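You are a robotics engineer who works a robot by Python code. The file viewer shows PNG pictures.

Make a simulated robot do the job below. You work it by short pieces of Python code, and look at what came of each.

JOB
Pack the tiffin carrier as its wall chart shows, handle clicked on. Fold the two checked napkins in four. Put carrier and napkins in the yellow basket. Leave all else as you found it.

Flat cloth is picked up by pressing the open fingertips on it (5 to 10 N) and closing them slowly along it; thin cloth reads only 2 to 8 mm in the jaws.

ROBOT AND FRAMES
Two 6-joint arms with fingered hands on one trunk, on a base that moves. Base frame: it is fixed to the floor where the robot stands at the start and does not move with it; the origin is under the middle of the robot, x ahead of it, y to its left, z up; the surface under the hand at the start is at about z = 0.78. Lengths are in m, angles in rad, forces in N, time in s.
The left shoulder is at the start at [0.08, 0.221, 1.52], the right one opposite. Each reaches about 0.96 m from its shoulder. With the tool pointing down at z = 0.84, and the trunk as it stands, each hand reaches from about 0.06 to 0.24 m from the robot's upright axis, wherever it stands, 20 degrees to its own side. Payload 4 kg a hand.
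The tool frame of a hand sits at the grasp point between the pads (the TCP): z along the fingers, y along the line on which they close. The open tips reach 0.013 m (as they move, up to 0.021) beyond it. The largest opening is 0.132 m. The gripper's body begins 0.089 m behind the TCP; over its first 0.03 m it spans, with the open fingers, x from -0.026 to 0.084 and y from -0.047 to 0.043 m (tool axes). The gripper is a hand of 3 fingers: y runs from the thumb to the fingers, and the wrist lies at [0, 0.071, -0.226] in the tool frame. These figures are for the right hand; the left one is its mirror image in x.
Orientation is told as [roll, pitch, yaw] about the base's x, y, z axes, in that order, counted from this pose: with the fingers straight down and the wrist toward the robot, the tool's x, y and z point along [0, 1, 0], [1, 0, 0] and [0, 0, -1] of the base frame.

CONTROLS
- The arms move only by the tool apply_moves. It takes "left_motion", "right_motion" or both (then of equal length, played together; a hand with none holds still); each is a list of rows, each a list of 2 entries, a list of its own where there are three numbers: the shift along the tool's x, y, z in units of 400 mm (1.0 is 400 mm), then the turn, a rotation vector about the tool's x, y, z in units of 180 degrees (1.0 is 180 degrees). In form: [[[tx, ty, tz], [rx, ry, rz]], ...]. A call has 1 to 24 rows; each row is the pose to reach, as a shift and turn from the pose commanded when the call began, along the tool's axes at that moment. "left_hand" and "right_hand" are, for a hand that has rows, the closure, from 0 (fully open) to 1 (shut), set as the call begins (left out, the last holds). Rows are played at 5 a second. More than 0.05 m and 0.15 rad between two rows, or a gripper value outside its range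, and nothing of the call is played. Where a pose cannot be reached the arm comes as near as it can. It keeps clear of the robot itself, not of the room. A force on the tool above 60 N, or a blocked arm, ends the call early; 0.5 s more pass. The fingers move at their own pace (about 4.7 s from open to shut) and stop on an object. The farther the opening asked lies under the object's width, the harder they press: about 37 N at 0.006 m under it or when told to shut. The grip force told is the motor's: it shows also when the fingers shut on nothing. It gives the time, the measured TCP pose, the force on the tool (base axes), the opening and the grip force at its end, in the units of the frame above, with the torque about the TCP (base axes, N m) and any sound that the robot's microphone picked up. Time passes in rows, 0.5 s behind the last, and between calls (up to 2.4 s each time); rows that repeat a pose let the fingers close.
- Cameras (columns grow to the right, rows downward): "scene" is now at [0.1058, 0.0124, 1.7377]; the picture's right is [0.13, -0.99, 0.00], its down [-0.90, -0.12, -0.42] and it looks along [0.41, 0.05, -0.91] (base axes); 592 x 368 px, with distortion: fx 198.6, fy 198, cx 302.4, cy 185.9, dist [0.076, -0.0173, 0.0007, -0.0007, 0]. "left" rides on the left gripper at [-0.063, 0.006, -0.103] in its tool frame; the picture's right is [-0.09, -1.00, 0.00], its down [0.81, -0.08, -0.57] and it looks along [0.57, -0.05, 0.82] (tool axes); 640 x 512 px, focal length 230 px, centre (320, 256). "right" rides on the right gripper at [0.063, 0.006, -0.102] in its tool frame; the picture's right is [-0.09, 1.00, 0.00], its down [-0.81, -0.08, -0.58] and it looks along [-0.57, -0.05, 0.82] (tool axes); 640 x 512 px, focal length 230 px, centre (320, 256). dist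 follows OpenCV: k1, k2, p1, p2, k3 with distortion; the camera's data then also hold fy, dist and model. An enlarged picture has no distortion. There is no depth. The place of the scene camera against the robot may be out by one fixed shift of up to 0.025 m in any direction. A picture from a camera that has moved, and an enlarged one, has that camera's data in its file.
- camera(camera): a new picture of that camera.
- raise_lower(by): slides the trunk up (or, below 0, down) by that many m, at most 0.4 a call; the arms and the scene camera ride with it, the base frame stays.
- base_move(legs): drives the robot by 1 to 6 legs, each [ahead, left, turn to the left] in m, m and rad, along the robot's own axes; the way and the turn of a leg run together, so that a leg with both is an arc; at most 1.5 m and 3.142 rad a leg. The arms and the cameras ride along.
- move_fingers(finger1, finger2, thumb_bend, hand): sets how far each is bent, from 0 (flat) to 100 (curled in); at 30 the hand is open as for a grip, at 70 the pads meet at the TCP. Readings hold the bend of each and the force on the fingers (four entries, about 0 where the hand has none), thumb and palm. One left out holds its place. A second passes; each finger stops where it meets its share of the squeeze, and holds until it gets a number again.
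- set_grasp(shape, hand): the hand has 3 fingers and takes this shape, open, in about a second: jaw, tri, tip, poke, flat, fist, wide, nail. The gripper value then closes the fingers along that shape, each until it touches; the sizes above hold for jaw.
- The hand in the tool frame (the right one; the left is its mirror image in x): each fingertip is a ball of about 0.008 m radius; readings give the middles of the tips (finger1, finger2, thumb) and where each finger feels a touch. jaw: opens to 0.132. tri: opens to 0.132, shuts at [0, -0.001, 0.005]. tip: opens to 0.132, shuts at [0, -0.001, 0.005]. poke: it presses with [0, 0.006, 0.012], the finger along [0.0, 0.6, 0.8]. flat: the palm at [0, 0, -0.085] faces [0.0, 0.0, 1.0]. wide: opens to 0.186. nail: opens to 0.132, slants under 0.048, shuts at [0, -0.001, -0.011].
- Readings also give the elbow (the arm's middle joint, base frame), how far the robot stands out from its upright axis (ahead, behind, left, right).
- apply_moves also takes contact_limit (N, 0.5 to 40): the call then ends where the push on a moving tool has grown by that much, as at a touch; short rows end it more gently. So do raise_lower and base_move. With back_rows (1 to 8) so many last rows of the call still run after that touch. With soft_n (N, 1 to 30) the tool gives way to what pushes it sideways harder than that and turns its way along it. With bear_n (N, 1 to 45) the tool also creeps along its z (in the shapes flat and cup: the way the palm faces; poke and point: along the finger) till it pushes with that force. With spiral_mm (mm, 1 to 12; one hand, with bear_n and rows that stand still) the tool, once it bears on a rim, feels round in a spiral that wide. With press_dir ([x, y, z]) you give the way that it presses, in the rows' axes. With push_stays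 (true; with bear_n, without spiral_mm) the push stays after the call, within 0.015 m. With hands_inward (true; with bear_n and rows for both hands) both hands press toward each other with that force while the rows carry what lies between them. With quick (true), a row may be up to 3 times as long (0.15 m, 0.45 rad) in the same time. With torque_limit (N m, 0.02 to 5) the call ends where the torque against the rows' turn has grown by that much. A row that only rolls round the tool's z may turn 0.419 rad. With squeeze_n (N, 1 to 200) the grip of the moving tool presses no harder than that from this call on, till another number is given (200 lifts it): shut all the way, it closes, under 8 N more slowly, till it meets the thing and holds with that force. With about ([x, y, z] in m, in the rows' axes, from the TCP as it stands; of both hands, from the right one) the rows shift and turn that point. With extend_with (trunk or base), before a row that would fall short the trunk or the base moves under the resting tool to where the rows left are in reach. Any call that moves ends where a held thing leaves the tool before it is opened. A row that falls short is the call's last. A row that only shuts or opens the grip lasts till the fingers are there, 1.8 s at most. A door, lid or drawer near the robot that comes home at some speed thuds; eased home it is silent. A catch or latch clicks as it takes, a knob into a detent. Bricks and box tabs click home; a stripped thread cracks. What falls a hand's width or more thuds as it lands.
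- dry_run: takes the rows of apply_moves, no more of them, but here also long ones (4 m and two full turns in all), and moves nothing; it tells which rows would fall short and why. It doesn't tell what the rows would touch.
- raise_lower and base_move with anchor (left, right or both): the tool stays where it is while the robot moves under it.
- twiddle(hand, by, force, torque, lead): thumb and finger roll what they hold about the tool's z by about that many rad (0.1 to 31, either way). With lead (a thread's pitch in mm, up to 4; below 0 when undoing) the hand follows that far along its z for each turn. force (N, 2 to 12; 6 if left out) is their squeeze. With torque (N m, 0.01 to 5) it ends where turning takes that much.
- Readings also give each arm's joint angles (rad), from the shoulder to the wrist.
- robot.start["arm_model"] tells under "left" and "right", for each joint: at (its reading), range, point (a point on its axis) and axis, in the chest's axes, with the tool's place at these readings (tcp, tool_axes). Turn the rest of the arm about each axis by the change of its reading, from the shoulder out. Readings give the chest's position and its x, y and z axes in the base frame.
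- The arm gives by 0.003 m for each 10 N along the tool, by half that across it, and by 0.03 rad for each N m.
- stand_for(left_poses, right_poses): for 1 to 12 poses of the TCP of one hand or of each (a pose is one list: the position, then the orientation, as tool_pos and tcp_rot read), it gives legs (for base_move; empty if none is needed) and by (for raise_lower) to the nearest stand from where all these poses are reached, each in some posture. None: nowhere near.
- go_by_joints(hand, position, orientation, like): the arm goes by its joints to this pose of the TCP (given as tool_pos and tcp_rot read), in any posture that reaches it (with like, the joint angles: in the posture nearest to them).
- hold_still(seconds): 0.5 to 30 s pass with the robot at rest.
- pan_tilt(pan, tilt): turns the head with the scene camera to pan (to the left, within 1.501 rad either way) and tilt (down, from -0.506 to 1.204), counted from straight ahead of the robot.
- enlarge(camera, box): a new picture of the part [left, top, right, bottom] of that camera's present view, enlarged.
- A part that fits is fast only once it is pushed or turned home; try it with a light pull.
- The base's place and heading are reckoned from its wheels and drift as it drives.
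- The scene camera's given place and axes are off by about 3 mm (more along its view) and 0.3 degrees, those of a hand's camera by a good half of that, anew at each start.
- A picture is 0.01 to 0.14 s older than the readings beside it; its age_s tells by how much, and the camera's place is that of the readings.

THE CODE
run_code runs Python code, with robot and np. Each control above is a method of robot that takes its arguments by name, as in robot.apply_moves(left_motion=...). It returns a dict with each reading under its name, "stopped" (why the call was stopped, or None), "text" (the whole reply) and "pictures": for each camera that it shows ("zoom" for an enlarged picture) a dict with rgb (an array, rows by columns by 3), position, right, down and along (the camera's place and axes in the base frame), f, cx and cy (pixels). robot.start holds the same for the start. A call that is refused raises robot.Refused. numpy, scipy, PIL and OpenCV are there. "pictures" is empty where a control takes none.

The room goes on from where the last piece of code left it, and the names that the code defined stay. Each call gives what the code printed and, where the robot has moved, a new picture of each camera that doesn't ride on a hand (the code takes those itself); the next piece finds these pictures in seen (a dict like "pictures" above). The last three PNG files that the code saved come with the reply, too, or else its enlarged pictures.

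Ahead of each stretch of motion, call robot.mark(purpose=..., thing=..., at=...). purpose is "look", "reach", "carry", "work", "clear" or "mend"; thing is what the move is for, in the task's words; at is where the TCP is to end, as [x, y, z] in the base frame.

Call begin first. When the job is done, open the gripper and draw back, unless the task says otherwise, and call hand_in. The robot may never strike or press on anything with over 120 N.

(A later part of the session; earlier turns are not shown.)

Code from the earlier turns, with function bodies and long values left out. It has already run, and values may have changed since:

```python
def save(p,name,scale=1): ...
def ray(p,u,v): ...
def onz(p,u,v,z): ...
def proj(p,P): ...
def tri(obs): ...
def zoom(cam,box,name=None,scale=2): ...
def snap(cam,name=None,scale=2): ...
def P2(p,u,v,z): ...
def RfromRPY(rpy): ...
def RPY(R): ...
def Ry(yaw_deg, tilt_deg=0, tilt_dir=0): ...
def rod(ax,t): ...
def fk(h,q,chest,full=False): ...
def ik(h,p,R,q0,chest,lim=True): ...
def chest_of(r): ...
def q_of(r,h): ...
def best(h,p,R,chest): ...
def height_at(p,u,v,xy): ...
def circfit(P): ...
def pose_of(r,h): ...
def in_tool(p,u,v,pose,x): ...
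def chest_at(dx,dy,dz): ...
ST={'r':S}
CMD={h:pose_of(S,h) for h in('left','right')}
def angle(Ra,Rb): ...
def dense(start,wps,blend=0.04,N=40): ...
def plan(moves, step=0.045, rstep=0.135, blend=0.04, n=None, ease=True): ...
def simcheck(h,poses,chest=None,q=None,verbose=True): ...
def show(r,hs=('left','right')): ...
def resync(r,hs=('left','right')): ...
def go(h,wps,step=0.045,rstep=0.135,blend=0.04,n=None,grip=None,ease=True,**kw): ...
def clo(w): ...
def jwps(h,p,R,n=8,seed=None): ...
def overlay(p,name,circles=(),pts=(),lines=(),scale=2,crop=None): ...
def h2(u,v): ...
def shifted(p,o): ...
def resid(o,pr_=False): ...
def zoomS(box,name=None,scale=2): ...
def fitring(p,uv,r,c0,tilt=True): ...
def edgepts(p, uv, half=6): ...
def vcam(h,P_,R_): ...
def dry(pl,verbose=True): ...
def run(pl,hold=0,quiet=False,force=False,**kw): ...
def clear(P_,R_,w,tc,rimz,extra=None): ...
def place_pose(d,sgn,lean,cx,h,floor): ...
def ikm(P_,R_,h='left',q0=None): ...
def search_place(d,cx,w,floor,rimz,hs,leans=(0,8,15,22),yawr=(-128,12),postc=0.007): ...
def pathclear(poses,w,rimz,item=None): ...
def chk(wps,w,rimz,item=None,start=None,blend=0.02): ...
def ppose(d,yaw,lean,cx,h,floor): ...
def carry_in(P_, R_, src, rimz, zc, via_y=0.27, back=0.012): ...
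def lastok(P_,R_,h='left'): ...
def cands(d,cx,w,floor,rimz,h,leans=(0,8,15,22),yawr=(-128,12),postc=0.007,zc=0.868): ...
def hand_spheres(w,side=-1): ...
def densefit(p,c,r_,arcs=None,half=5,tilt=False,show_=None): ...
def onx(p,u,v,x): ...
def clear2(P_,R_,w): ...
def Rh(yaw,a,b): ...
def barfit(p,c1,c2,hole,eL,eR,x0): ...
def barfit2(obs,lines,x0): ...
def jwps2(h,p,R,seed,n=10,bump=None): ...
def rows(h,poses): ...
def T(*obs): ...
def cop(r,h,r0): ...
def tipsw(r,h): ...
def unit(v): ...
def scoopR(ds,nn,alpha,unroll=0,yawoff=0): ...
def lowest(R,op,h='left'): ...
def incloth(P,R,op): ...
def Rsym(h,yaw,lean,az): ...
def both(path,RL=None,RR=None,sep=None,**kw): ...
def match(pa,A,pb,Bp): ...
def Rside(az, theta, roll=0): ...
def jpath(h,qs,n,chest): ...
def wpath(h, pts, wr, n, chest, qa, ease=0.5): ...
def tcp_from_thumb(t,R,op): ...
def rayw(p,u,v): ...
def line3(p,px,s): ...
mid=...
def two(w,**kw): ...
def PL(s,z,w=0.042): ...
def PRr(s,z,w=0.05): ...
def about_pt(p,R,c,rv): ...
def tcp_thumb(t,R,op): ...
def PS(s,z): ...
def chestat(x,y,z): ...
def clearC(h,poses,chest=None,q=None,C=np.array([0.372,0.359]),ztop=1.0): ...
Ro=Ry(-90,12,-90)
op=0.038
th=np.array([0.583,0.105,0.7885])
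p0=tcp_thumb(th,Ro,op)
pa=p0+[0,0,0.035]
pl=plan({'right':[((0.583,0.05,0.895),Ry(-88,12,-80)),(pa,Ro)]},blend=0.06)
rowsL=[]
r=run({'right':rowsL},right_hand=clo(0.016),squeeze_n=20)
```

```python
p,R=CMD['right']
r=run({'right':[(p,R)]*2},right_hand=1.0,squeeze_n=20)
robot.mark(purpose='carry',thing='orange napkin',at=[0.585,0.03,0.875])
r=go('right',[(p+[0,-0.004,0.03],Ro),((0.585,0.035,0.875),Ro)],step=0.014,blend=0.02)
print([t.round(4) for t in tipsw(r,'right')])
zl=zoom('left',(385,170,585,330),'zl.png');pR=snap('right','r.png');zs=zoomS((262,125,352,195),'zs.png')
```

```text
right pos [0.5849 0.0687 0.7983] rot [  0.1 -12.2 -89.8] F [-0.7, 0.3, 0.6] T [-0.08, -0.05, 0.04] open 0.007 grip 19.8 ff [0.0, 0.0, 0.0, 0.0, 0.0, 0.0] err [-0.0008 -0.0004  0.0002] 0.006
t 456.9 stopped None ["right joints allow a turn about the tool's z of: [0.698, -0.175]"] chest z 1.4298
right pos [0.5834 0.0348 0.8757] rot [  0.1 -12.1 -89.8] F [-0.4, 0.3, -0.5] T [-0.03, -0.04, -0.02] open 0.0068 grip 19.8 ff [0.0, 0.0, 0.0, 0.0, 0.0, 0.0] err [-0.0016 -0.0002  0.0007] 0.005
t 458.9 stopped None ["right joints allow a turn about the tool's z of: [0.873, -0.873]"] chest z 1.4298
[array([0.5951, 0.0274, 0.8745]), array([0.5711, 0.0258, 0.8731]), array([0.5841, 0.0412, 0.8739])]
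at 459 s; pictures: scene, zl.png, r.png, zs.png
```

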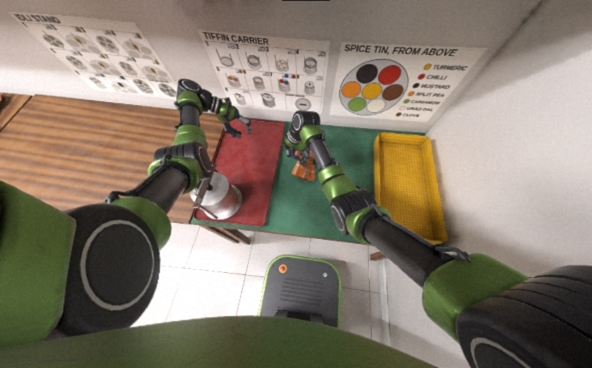

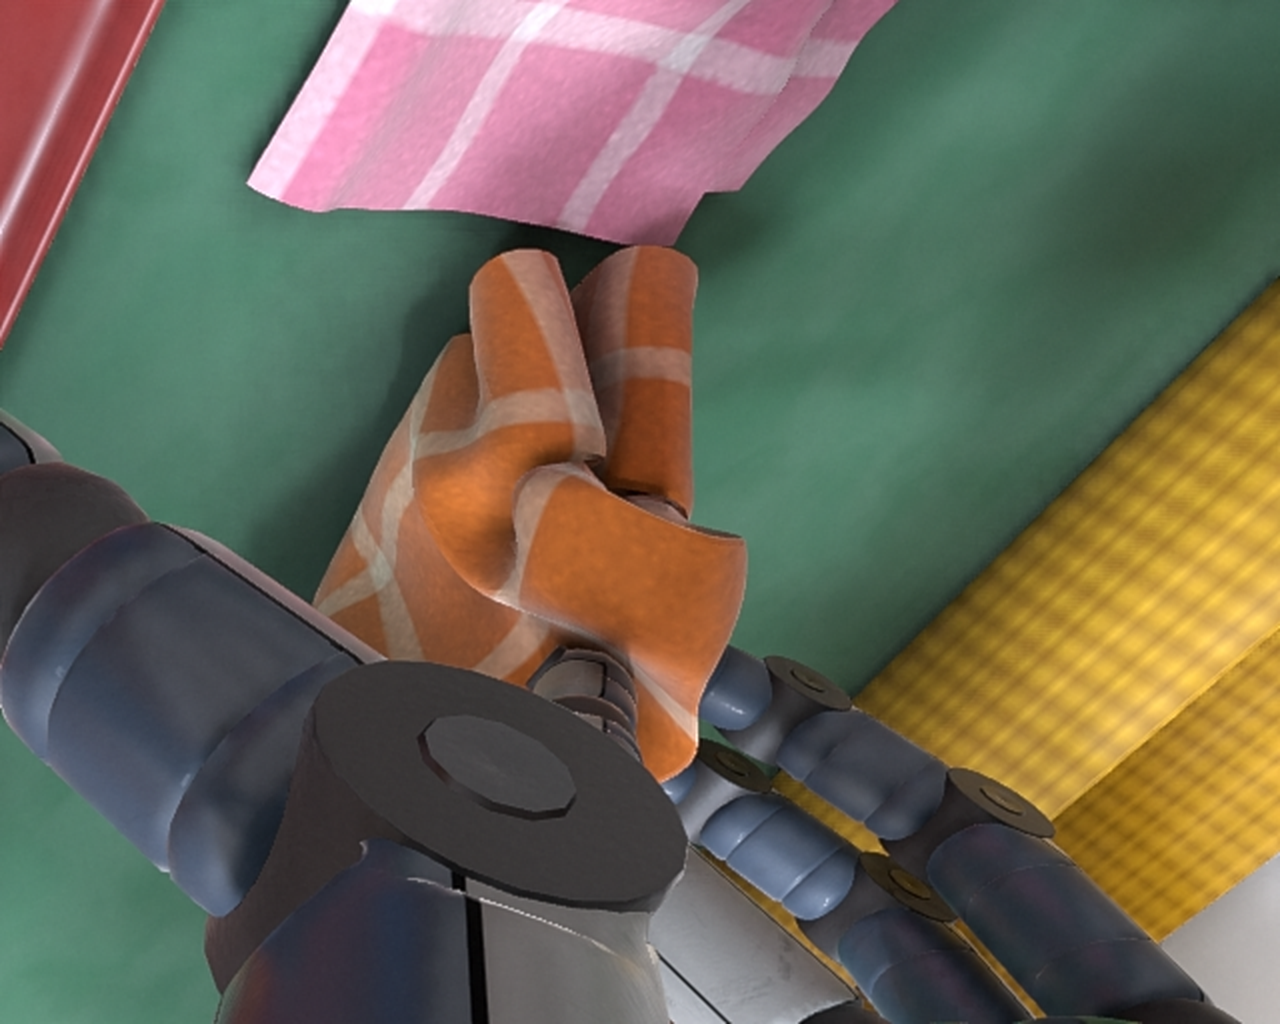

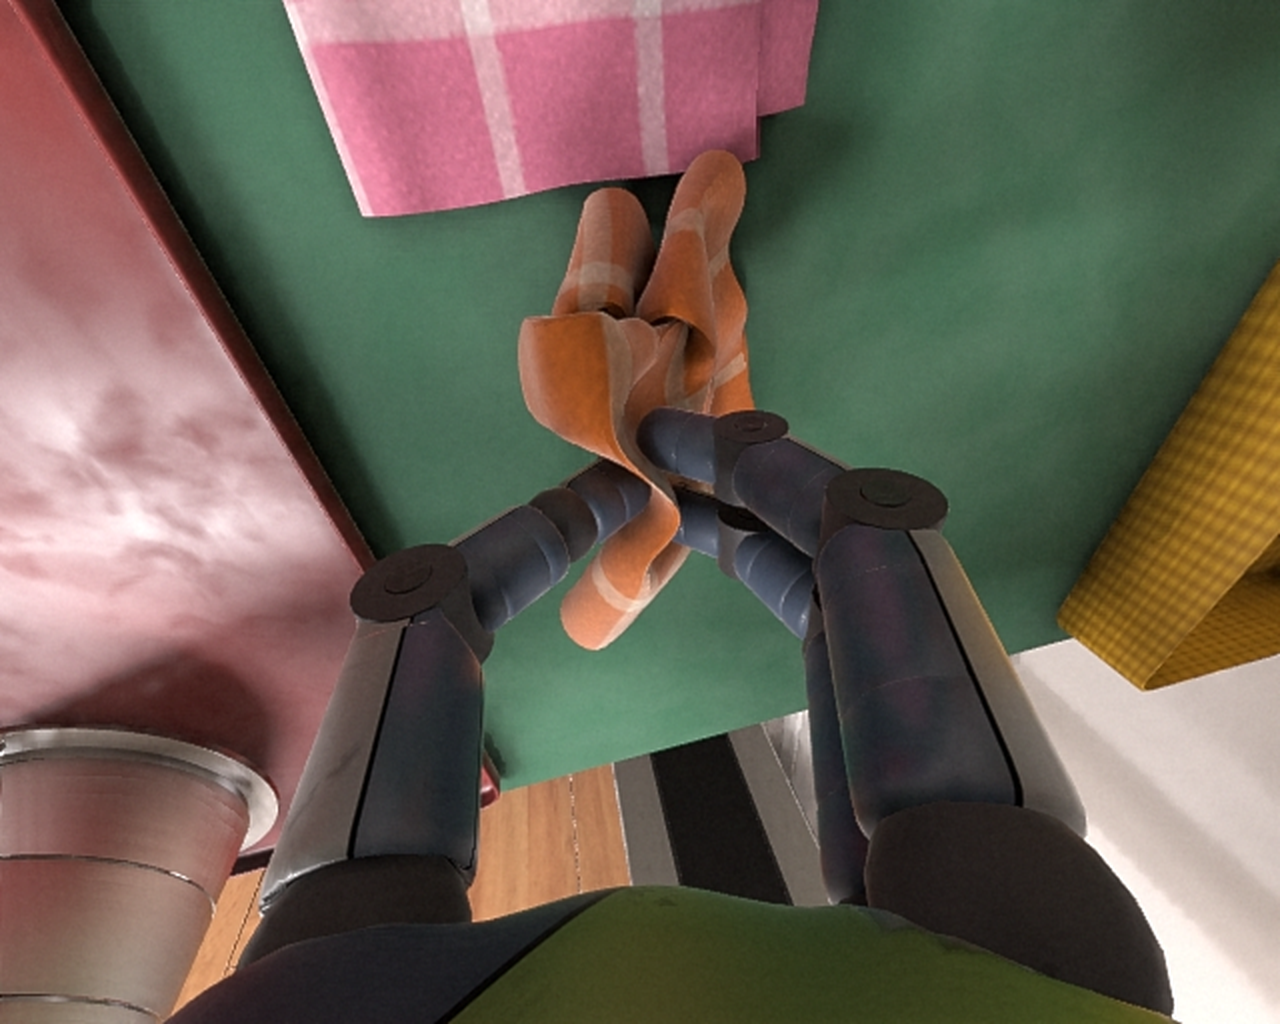

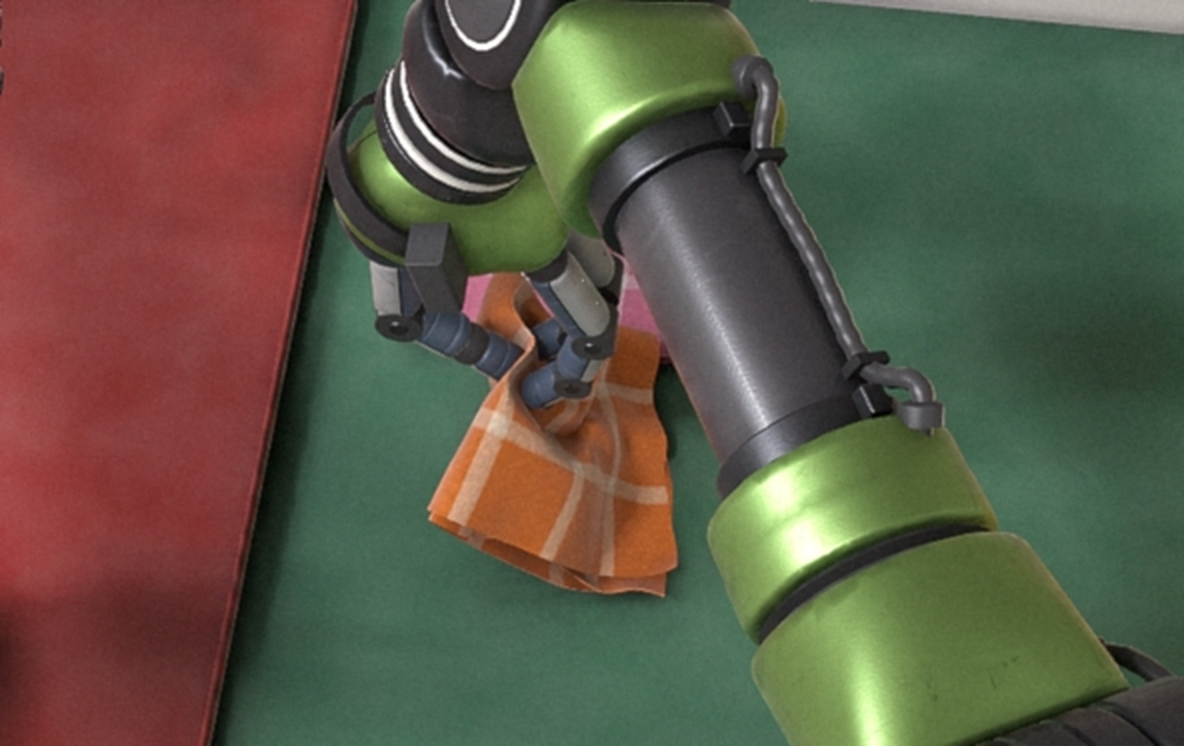

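```python
Rh=Ry(-75,22,-40)
pl=plan({'right':[((0.588,0.005,0.925),Ry(-88,14,-80)),((0.60,-0.04,0.975),Rh)]},step=0.02,blend=0.03)
simcheck('right',pl['right'])
robot.mark(purpose='carry',thing='orange napkin',at=[0.60,-0.04,0.975])
r=run(pl)
pL=snap('left','l.png');pR=snap('right','r.png');zs=zoomS((275,110,375,200),'zs.png')
```

```text
right rows 8 err 0.0001 margin 0.30 jump 0.09 q [-0.42  0.43  1.55  0.35 -1.71  1.75] worst [ 0.6  -0.04  0.98] [-0.42  0.43  1.55  0.35 -1.71  1.75]
right pos [ 0.5979 -0.0399  0.9765] rot [ 13.  -18.1 -77.2] F [0.0, -0.1, 0.1] T [0.0, 0.05, 0.03] open 0.0068 grip 19.5 ff [0.0, 0.1, 0.0, 0.1, 0.0, 0.0] err [-0.0021  0.0001  0.0015] 0.005
t 461.3 stopped None ["right joints allow a turn about the tool's z of: [1.222, -0.524]"] chest z 1.4298
at 461 s; pictures: scene, l.png, r.png, zs.png
```

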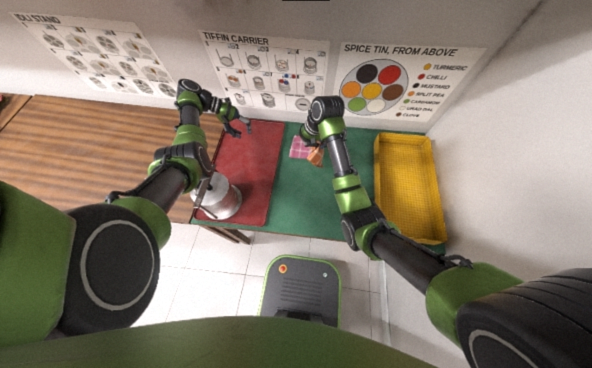

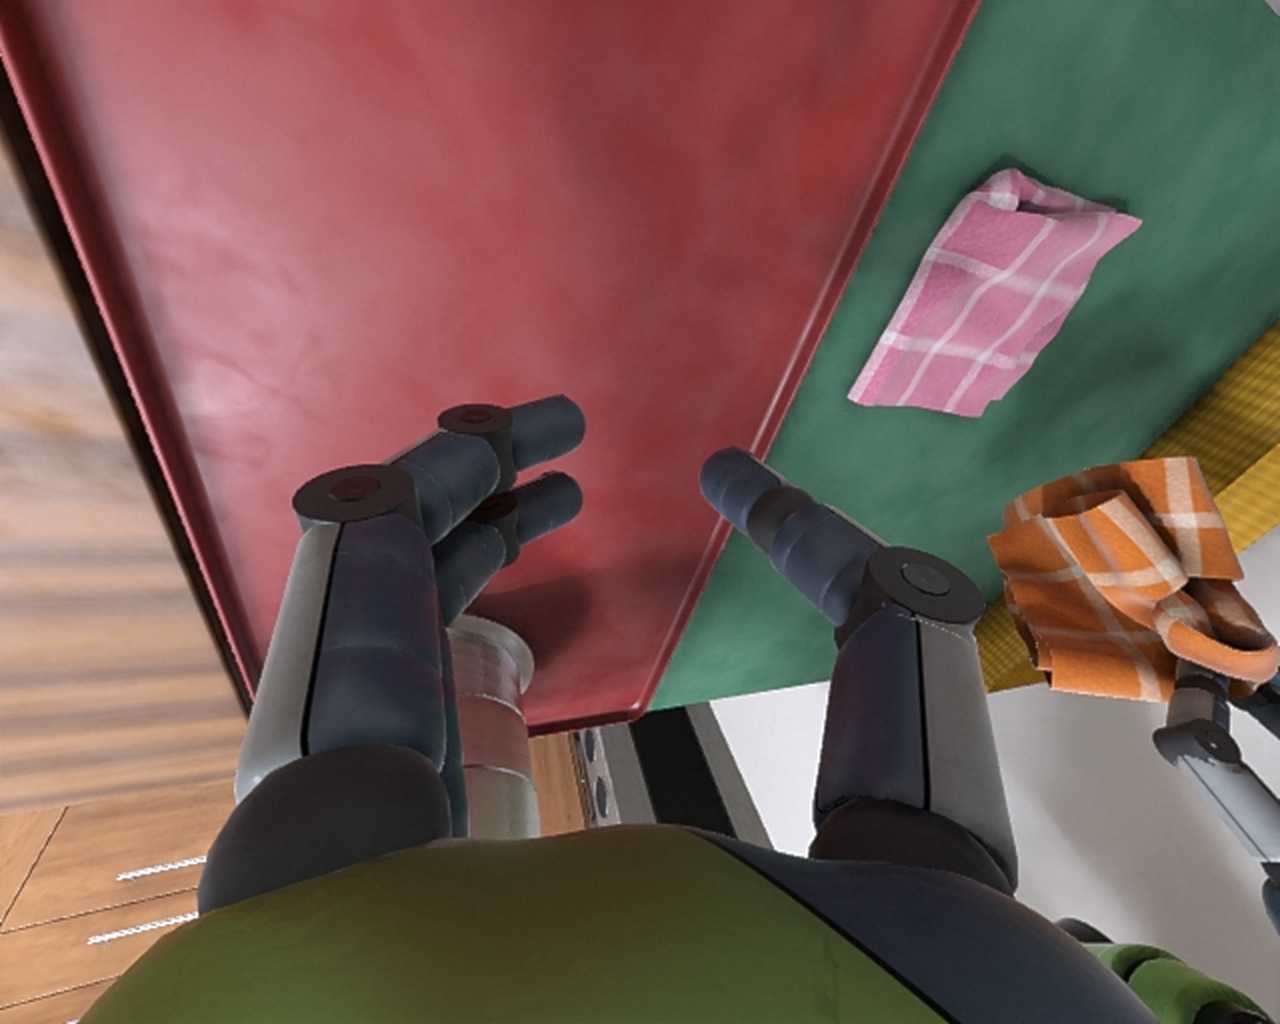

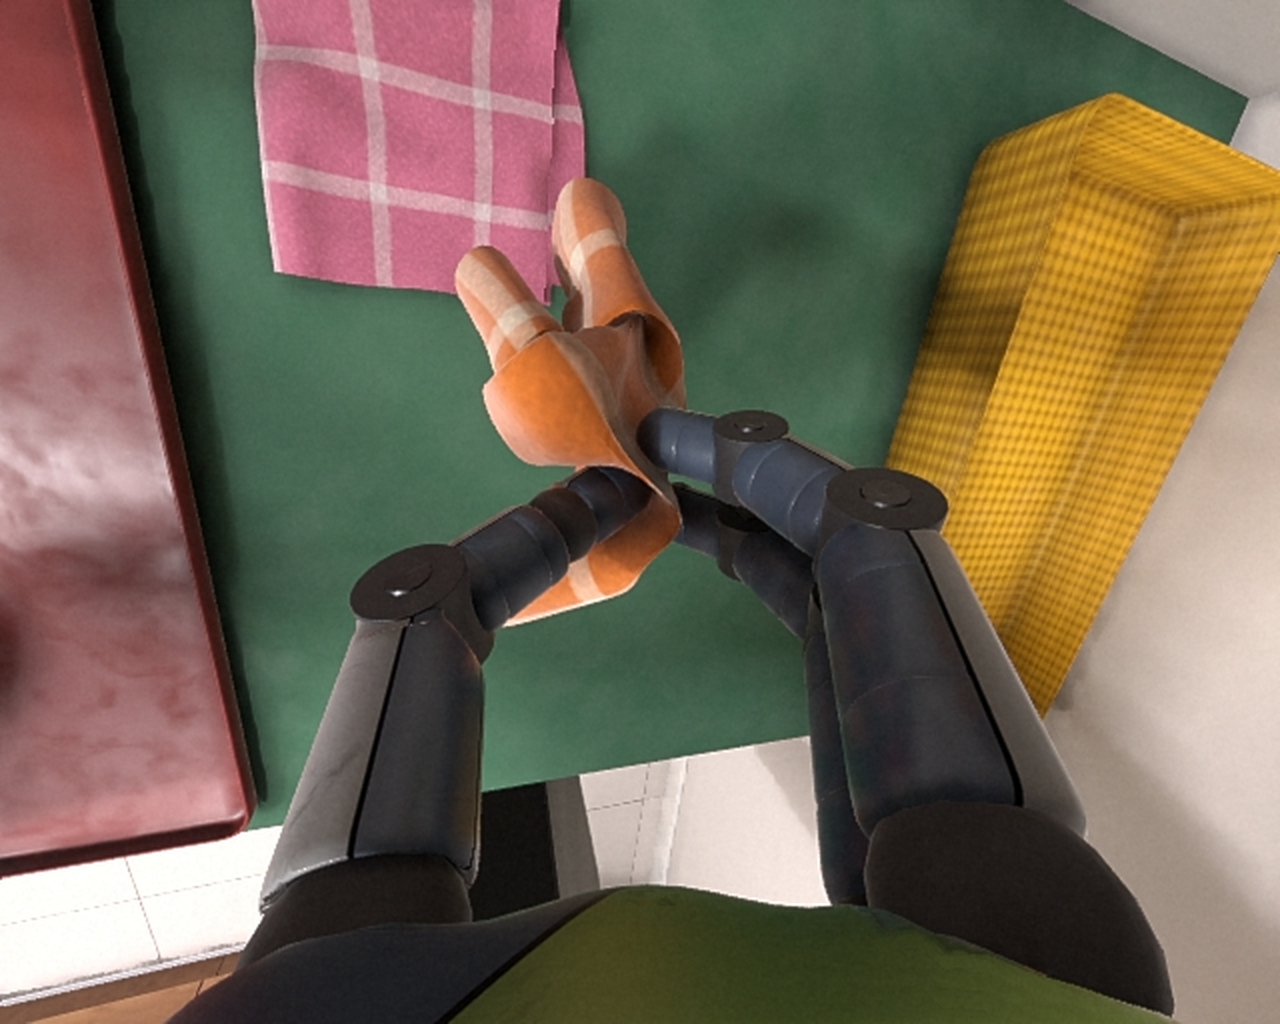

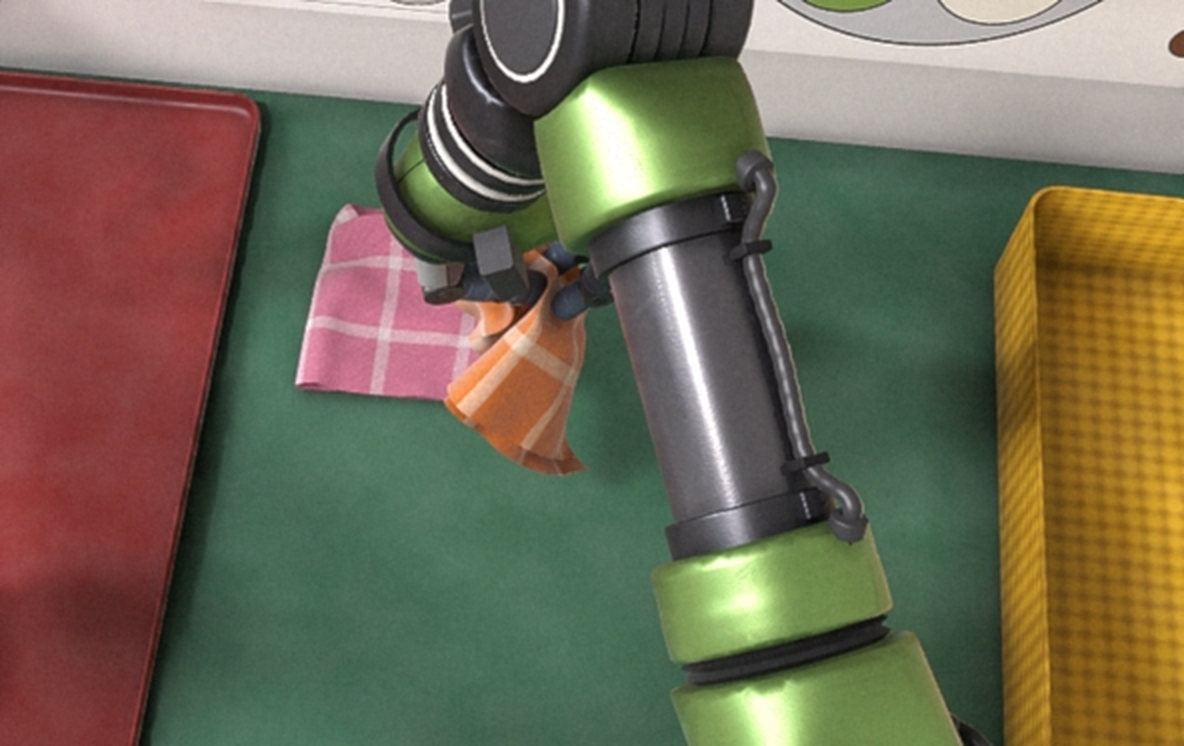

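```python
zl=zoom('left',(470,215,640,365),'zl.png');zr=zoom('right',(200,70,400,330),'zr.png')
```

```text
at 461 s; pictures: zl.png, zr.png
```

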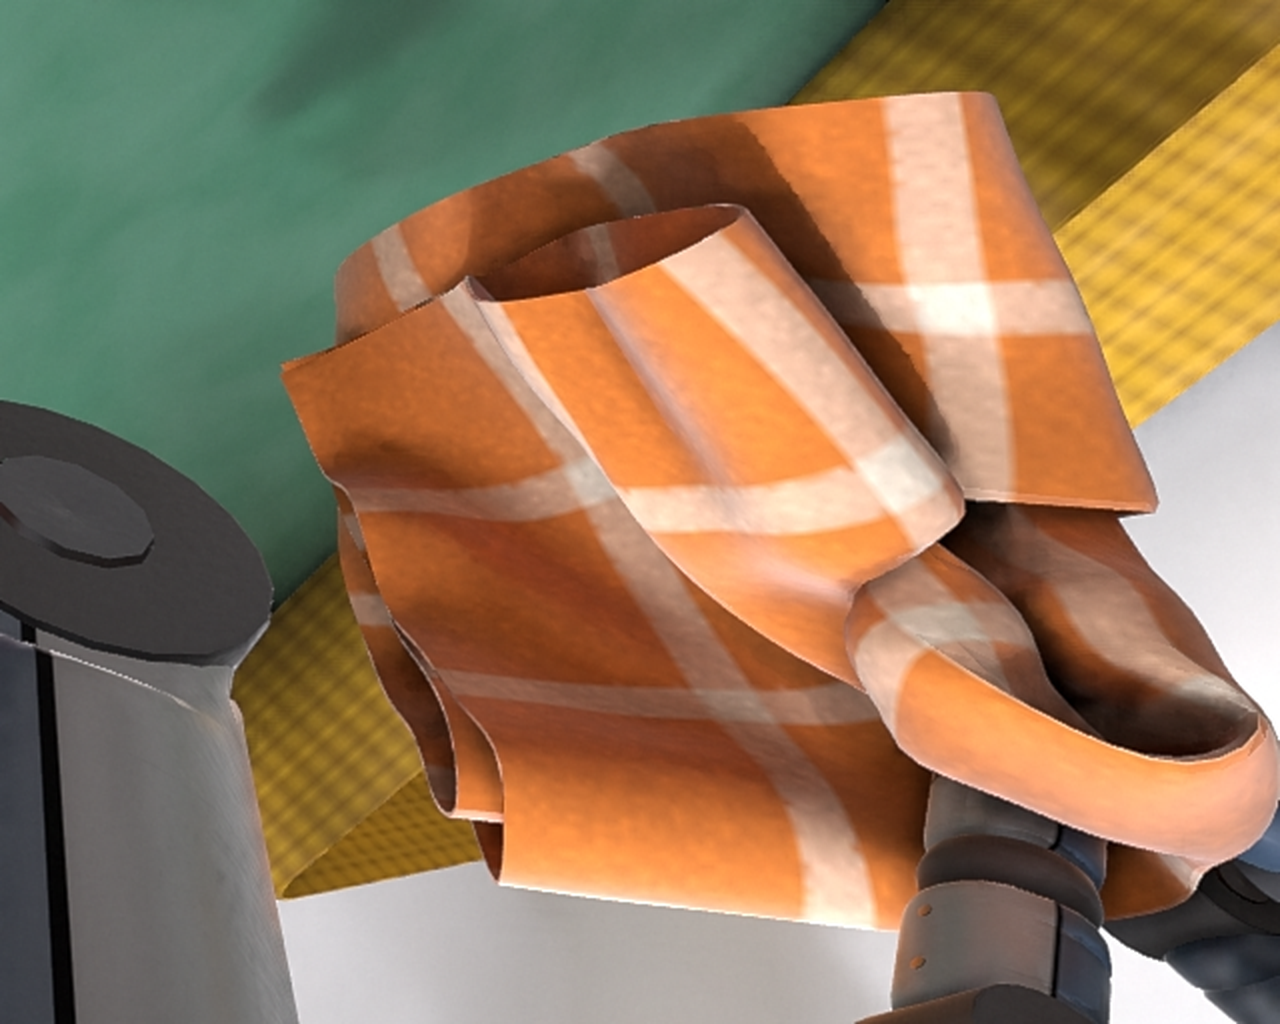

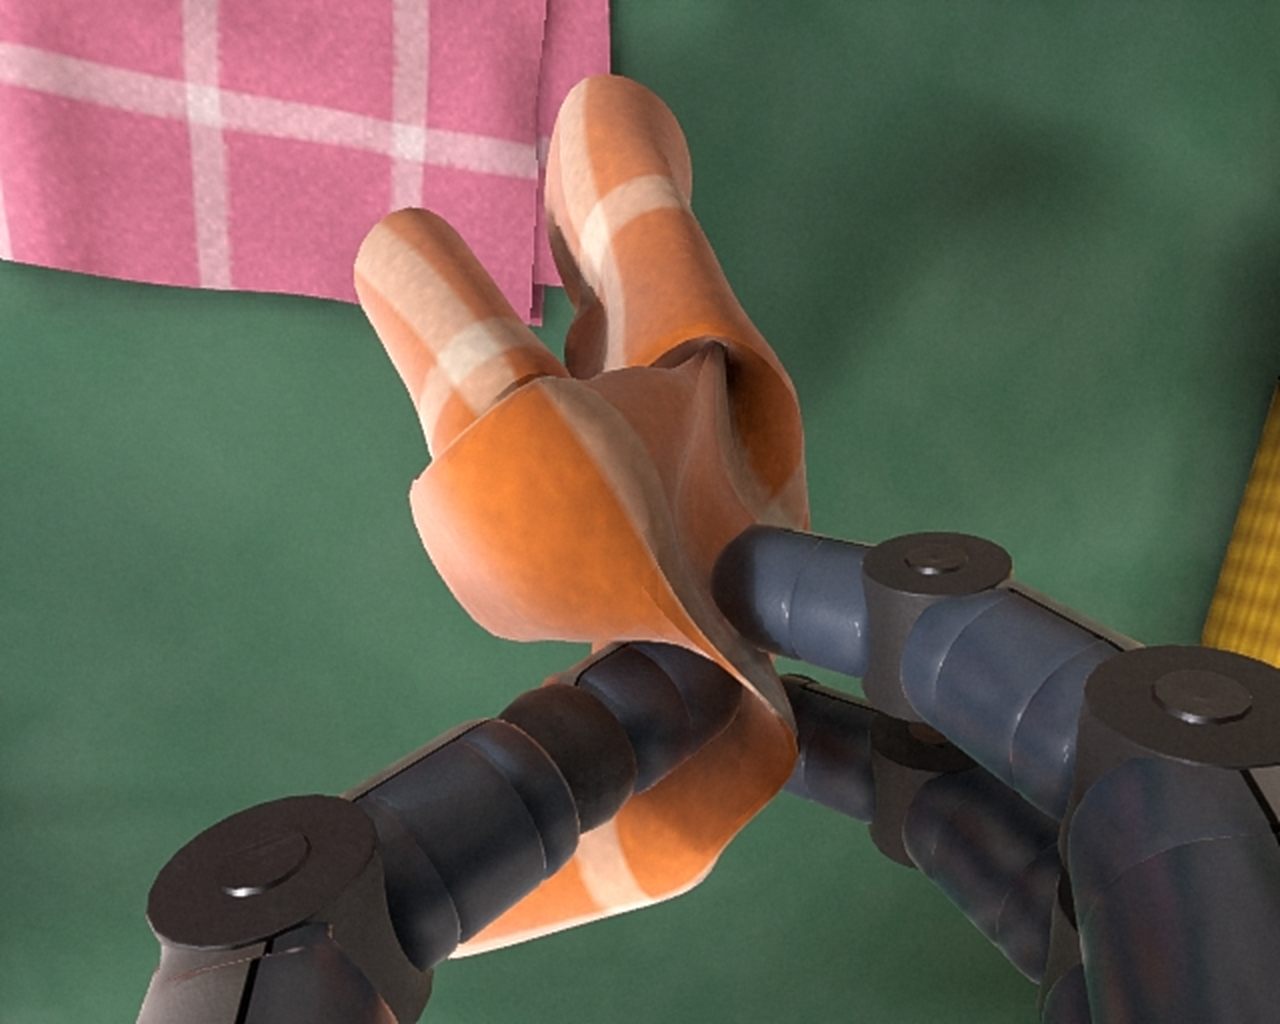

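```python
pT,RT=pose_of(ST['r'],'right')
F={}
for nm,a,b in [('bot end',(742,207),(405,210)),('top end',(992,96),(605,77)),('bot kink',(963,510),(545,378)),('top kink',(1155,510),(715,340)),('centre',(905,735),(412,482)),('bot cross',(905,480),(470,365)),('top cross',(960,308),(598,235)),('spine near end',(500,882),(452,956))]:
    X,res=T((zl,*a),(zr,*b));F[nm]=X;print(nm,X,res,'rel',(X-pT).round(3),'tool',(RT.T@(X-pT)).round(3))
print('open corner',T((zl,282,368),(zs,585,470)),'spine near',T((zl,500,882),(zs,446,402)))
```

```text
bot end [0.6589 0.0013 0.8985] [0.0007, 0.0007] rel [ 0.061  0.041 -0.078] tool [ 0.052 -0.05   0.08 ]
top end [ 0.6848 -0.0313  0.9007] [0.0003, 0.0003] rel [ 0.087  0.009 -0.076] tool [ 0.067 -0.013  0.093]
bot kink [ 0.6333 -0.0194  0.9421] [0.0004, 0.0004] rel [ 0.035  0.02  -0.034] tool [ 0.032 -0.022  0.037]
top kink [ 0.6418 -0.0421  0.9516] [0.0009, 0.0009] rel [ 0.044 -0.002 -0.025] tool [0.035 0.004 0.036]
centre [0.6129 0.0003 0.9626] [0.0051, 0.0051] rel [ 0.015  0.04  -0.014] tool [ 0.022 -0.038  0.007]
bot cross [ 0.6343 -0.0091  0.9369] [0.0011, 0.0011] rel [ 0.036  0.031 -0.04 ] tool [ 0.034 -0.033  0.04 ]
top cross [ 0.6566 -0.0291  0.9199] [0.0, 0.0] rel [ 0.059  0.011 -0.057] tool [ 0.046 -0.015  0.067]
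spine near end [ 0.5395 -0.0095  0.9467] [0.0017, 0.0017] rel [-0.058  0.03  -0.03 ] tool [-0.052 -0.05   0.003]
open corner (array([ 0.5743, -0.072 ,  0.8358]), [0.0065, 0.0065]) spine near (array([0.545 , 0.0003, 0.9473]), [0.001, 0.001])
at 461 s; pictures: none, as the robot has not moved
```

```python
ch=chest_of(ST['r']);qL=q_of(ST['r'],'left');qR=q_of(ST['r'],'right')
for yaw,lean in [(0,45),(-15,40),(-30,35)]:
    RR=Ry(yaw,lean,yaw);pRr=np.array([0.63,-0.15,0.98])
    q,e,m=ik('right',pRr,RR,qR,ch);print('R',yaw,lean,'%.3f %.2f'%(e,m),q.round(2))
    pe=pRr+RR@[0.055,-0.03,0.08]
    for ll in (45,60,70):
        RL=Ry(180+yaw,ll,-90+yaw)
        pl=plan({'left':[(pe-RL[:,2]*0.08,RL),(pe,RL)]})
        print('   L',ll,pe.round(3),end=' ');simcheck('left',pl['left']);print('      clear',clearC('left',pl['left']),lowest(RL,0.06,'left')['cam'])
```

```text
R 0 45 0.000 0.08 [-0.25  0.26  1.75 -0.02 -1.93  0.24]
   L 45 [ 0.665 -0.095  0.902] left rows 14 err 0.1165 margin 0.00 jump 0.18 q [-0.21  0.44  1.11  0.64 -0.72  3.  ] worst [0.66 0.01 0.95] [-0.01  0.42  1.3   0.8  -1.02  3.  ]
      clear 0.099 0.0035
   L 60 [ 0.665 -0.095  0.902] left rows 15 err 0.0342 margin 0.00 jump 0.16 q [-0.15  0.44  0.96  1.14 -0.67  3.  ] worst [ 0.67 -0.01  0.94] [ 0.01  0.41  1.13  1.09 -0.89  3.  ]
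      clear 0.09 -0.0282
   L 70 [ 0.665 -0.095  0.902] left rows 15 err 0.0001 margin 0.13 jump 0.13 q [-0.12  0.49  0.79  1.51 -0.69  2.76] worst [ 0.67 -0.04  0.92] [-0.01  0.44  0.93  1.4  -0.81  2.88]
      clear 0.081 -0.0485
R -15 40 0.000 0.00 [-0.28  0.34  1.66 -0.   -2.    0.54]
   L 45 [ 0.672 -0.104  0.899] left rows 12 err 0.0016 margin 0.00 jump 0.19 q [-0.19  0.62  0.8   0.92 -0.83  2.93] worst [ 0.68 -0.06  0.94] [-0.11  0.6   0.96  0.87 -0.98  3.  ]
      clear 0.12 0.0035
   L 60 [ 0.672 -0.104  0.899] left rows 13 err 0.0001 margin 0.29 jump 0.15 q [-0.13  0.78  0.37  1.41 -0.85  2.55] worst [ 0.68 -0.05  0.93] [-0.04  0.72  0.57  1.28 -0.97  2.71]
      clear 0.135 -0.0282
   L 70 [ 0.672 -0.104  0.899] left rows 14 err 0.0195 margin 0.24 jump 0.17 q [-0.1   0.7   0.45  1.54 -0.92  2.57] worst [0.67 0.19 0.92] [ 0.3   0.94  0.28  1.14 -1.51  1.69]
      clear 0.136 -0.0485
R -30 35 0.014 0.00 [-0.29  0.42  1.57  0.07 -2.01  0.85]
   L 45 [ 0.676 -0.113  0.897] left rows 11 err 0.0123 margin 0.26 jump 0.18 q [-0.19  0.78  0.53  1.03 -0.96  2.65] worst [ 0.7  -0.07  0.94] [-0.12  0.96  0.3   1.08 -1.01  2.54]
      clear 0.136 0.0035
   L 60 [ 0.676 -0.113  0.897] left rows 12 err 0.0496 margin 0.08 jump 0.26 q [-0.14  0.94  0.11  1.37 -1.01  2.4 ] worst [0.69 0.12 0.93] [ 0.18  1.04  0.11  1.13 -1.39  1.83]
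      clear 0.141 -0.0282
   L 70 [ 0.676 -0.113  0.897] left rows 13 err 0.0725 margin 0.30 jump 0.18 q [-0.11  0.75  0.43  1.41 -1.11  2.61] worst [0.66 0.28 0.92] [ 0.39  0.83  0.58  0.99 -1.71  1.43]
      clear 0.144 -0.0485
at 461 s; pictures: none, as the robot has not moved
```

```python
RR=Ry(-10,48,-10);pRr=np.array([0.615,-0.135,0.975])
pe=pRr+RR@[0.055,-0.03,0.08]+[0,0,-0.0]
RL=Ry(168,60,-102)
pre=pe-RL[:,2]*0.085
pl=plan({'right':[(pRr,RR)],'left':[((0.65,0.14,0.95),mid(CMD['left'][1],RL,0.6)),(pre,RL)]},step=0.035,rstep=0.11,blend=0.06)
simcheck('right',pl['right']);simcheck('left',pl['left']+[(pe,RL),(pe+[0.02,-0.01,-0.04],RL)]);print(clearC('left',pl['left']+[(pe,RL),(pe+[0.02,-0.01,-0.04],RL)]),pre,dry(pl))
```

```text
right rows 14 err 0.0001 margin 0.11 jump 0.11 q [-0.34  0.22  1.77 -0.07 -1.87  0.49] worst [ 0.61 -0.11  0.97] [-0.38  0.29  1.71  0.05 -1.89  0.84]
left rows 16 err 0.0225 margin 0.00 jump 0.64 q [-0.12  0.89  0.03  1.64 -0.76  2.25] worst [ 0.68 -0.1   0.86] [-0.12  0.89  0.03  1.64 -0.76  2.25]
0.106 [ 0.6786 -0.0157  0.9417] True
at 461 s; pictures: scene
```

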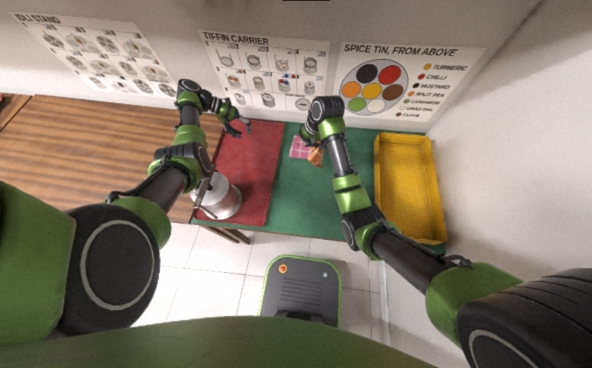

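```python
RR=Ry(-10,48,-10);pRr=np.array([0.59,-0.125,0.975])
pe=pRr+RR@[0.055,-0.03,0.08]
RL=Ry(166,60,-104)
pre=pe-RL[:,2]*0.095
pl=plan({'right':[(pRr,RR)],'left':[((0.65,0.15,0.955),mid(CMD['left'][1],RL,0.6)),(pre,RL)]},step=0.035,rstep=0.11,blend=0.06)
ext=pl['left']+[(pe,RL),(pe+[0.015,-0.01,-0.035],RL)]
simcheck('right',pl['right']);q,e,m=simcheck('left',ext);cl=clearC('left',ext);print(cl,pre)
assert e<0.003 and cl>0.088
robot.mark(purpose='reach',thing='orange napkin (crease ends, to draw the tucks straight)',at=list(pre.round(3)))
r=run(pl,left_hand=clo(0.07))
pL=snap('left','l.png');pR=snap('right','r.png');zs=zoomS((275,110,375,200),'zs.png')
```

```text
right rows 14 err 0.0001 margin 0.10 jump 0.10 q [-0.38  0.17  1.84 -0.08 -1.89  0.53] worst [ 0.59 -0.11  0.97] [-0.4   0.23  1.78  0.01 -1.91  0.77]
left rows 16 err 0.0003 margin 0.12 jump 0.62 q [-0.11  0.79  0.21  1.53 -0.84  2.36] worst [0.66 0.   0.95] [ 0.05  0.54  0.93  1.18 -1.1   2.88]
0.104 [0.6582 0.0022 0.9467]
right pos [ 0.5885 -0.125   0.9763] rot [ -0.1 -48.3 -10. ] F [0.7, -1.9, 0.0] T [0.21, 0.19, 0.18] open 0.0062 grip 19.8 ff [0.0, 0.1, 0.1, 0.1, 0.1, 0.0] err [-0.0015  0.      0.0013] 0.006
left pos [0.6578 0.0011 0.9463] rot [ 60.    0.1 166.1] F [2.5, 0.9, -0.4] T [-0.12, 0.19, -0.3] open 0.0697 grip 0.0 ff [0.0, 0.0, 0.1, 0.1, 0.0, 0.1] err [-0.0004 -0.0011 -0.0004] 0.003
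t 464.7 stopped None ["left joints allow a turn about the tool's z of: [0.698, 0.0]", "right joints allow a turn about the tool's z of: [2.269, -3.491]"] chest z 1.4298
at 465 s; pictures: scene, l.png, r.png, zs.png
```

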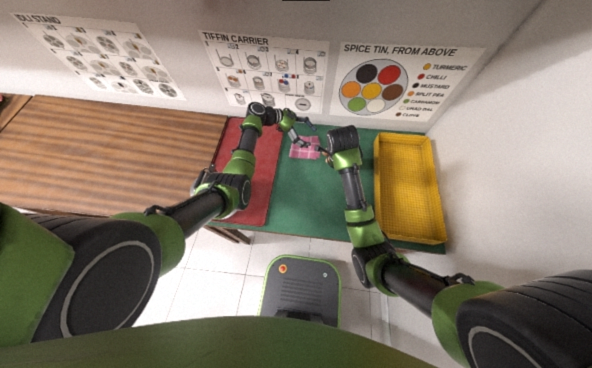

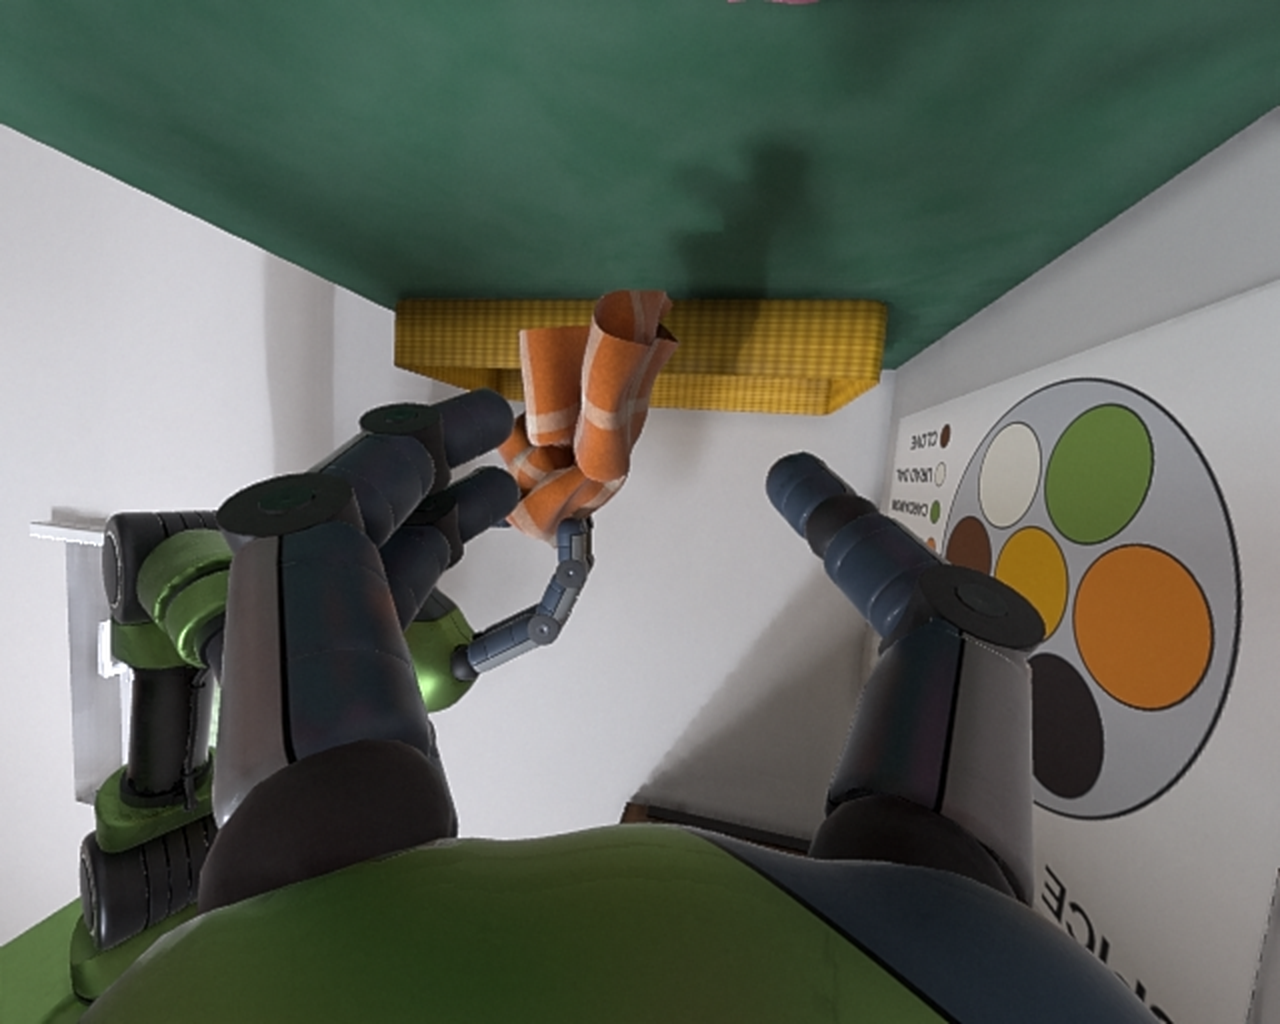

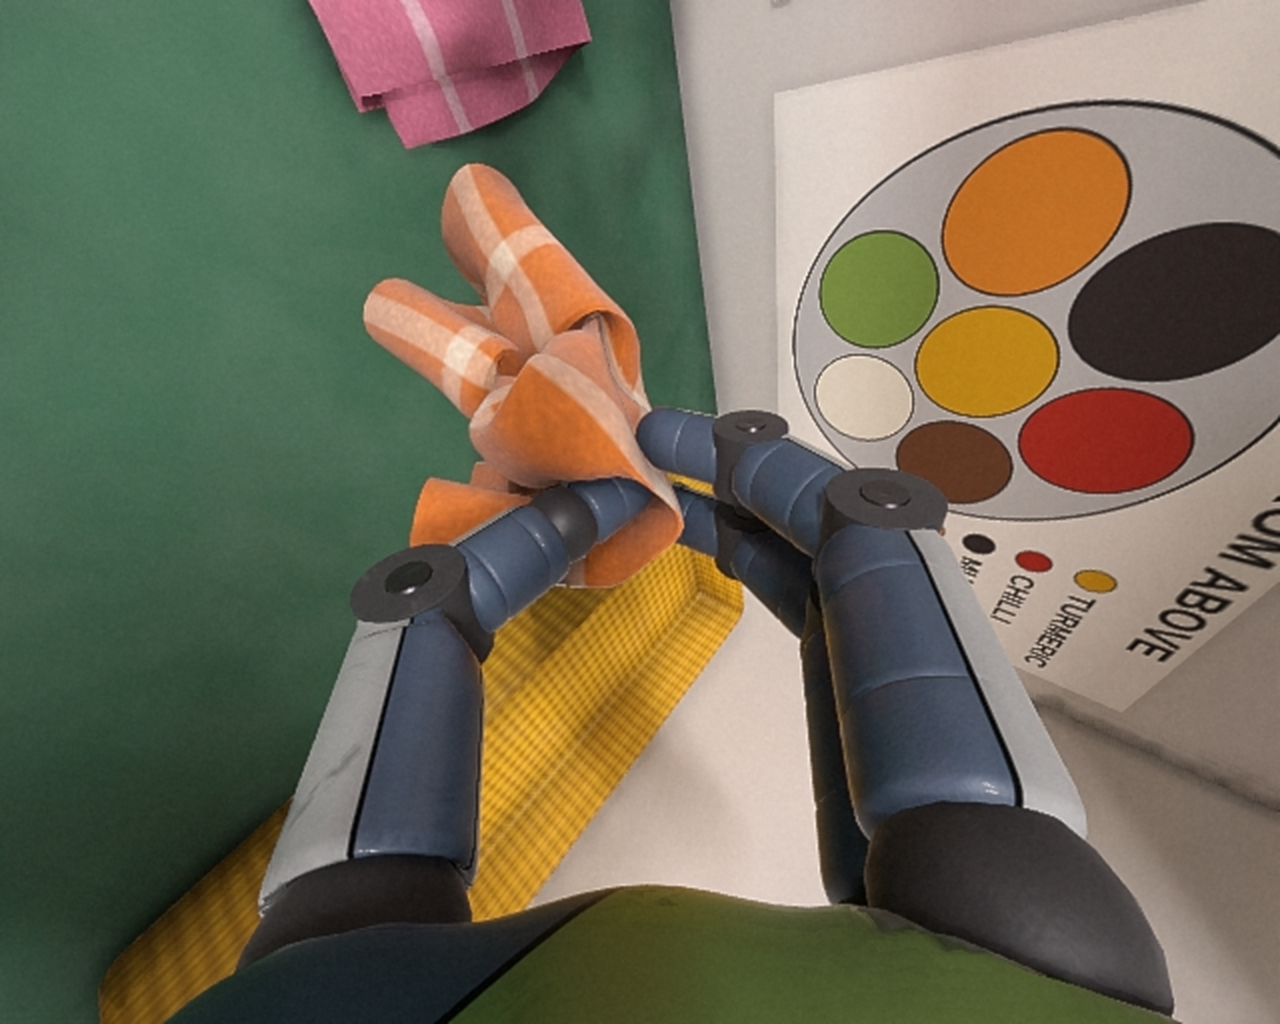

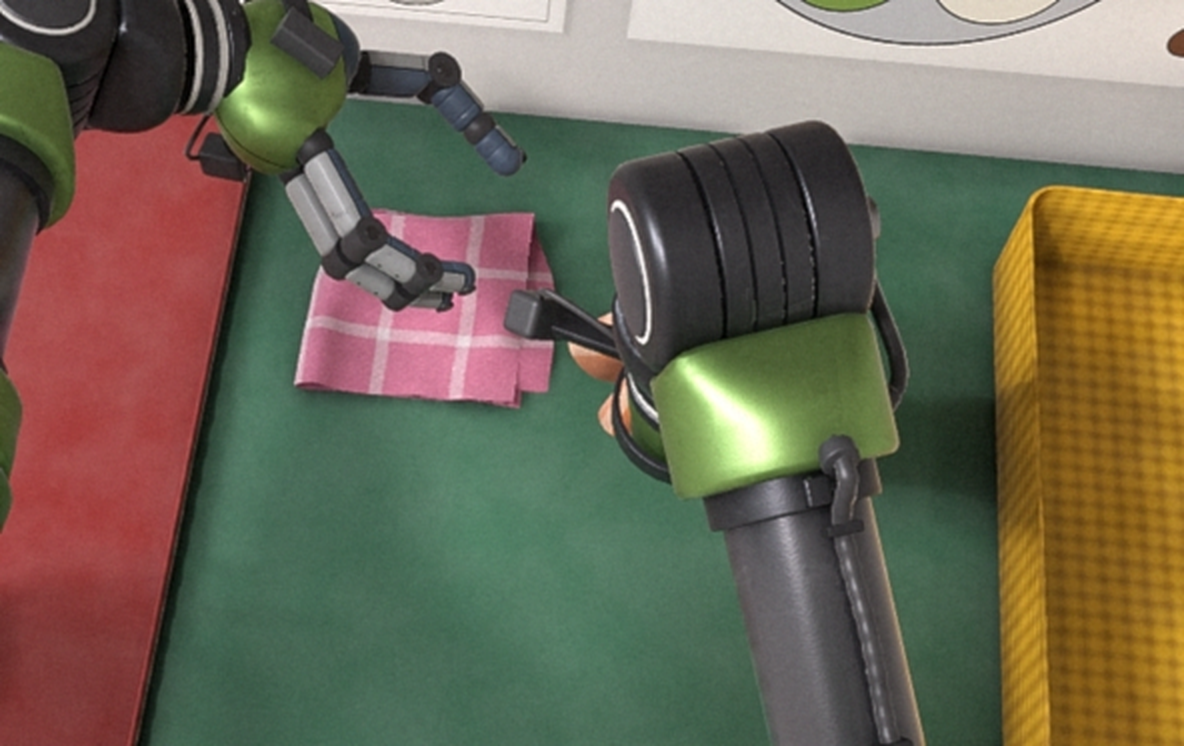

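```python
zl=zoom('left',(215,135,385,285),'zl.png');zr=zoom('right',(160,65,390,305),'zr.png')
```

```text
at 465 s; pictures: zl.png, zr.png
```

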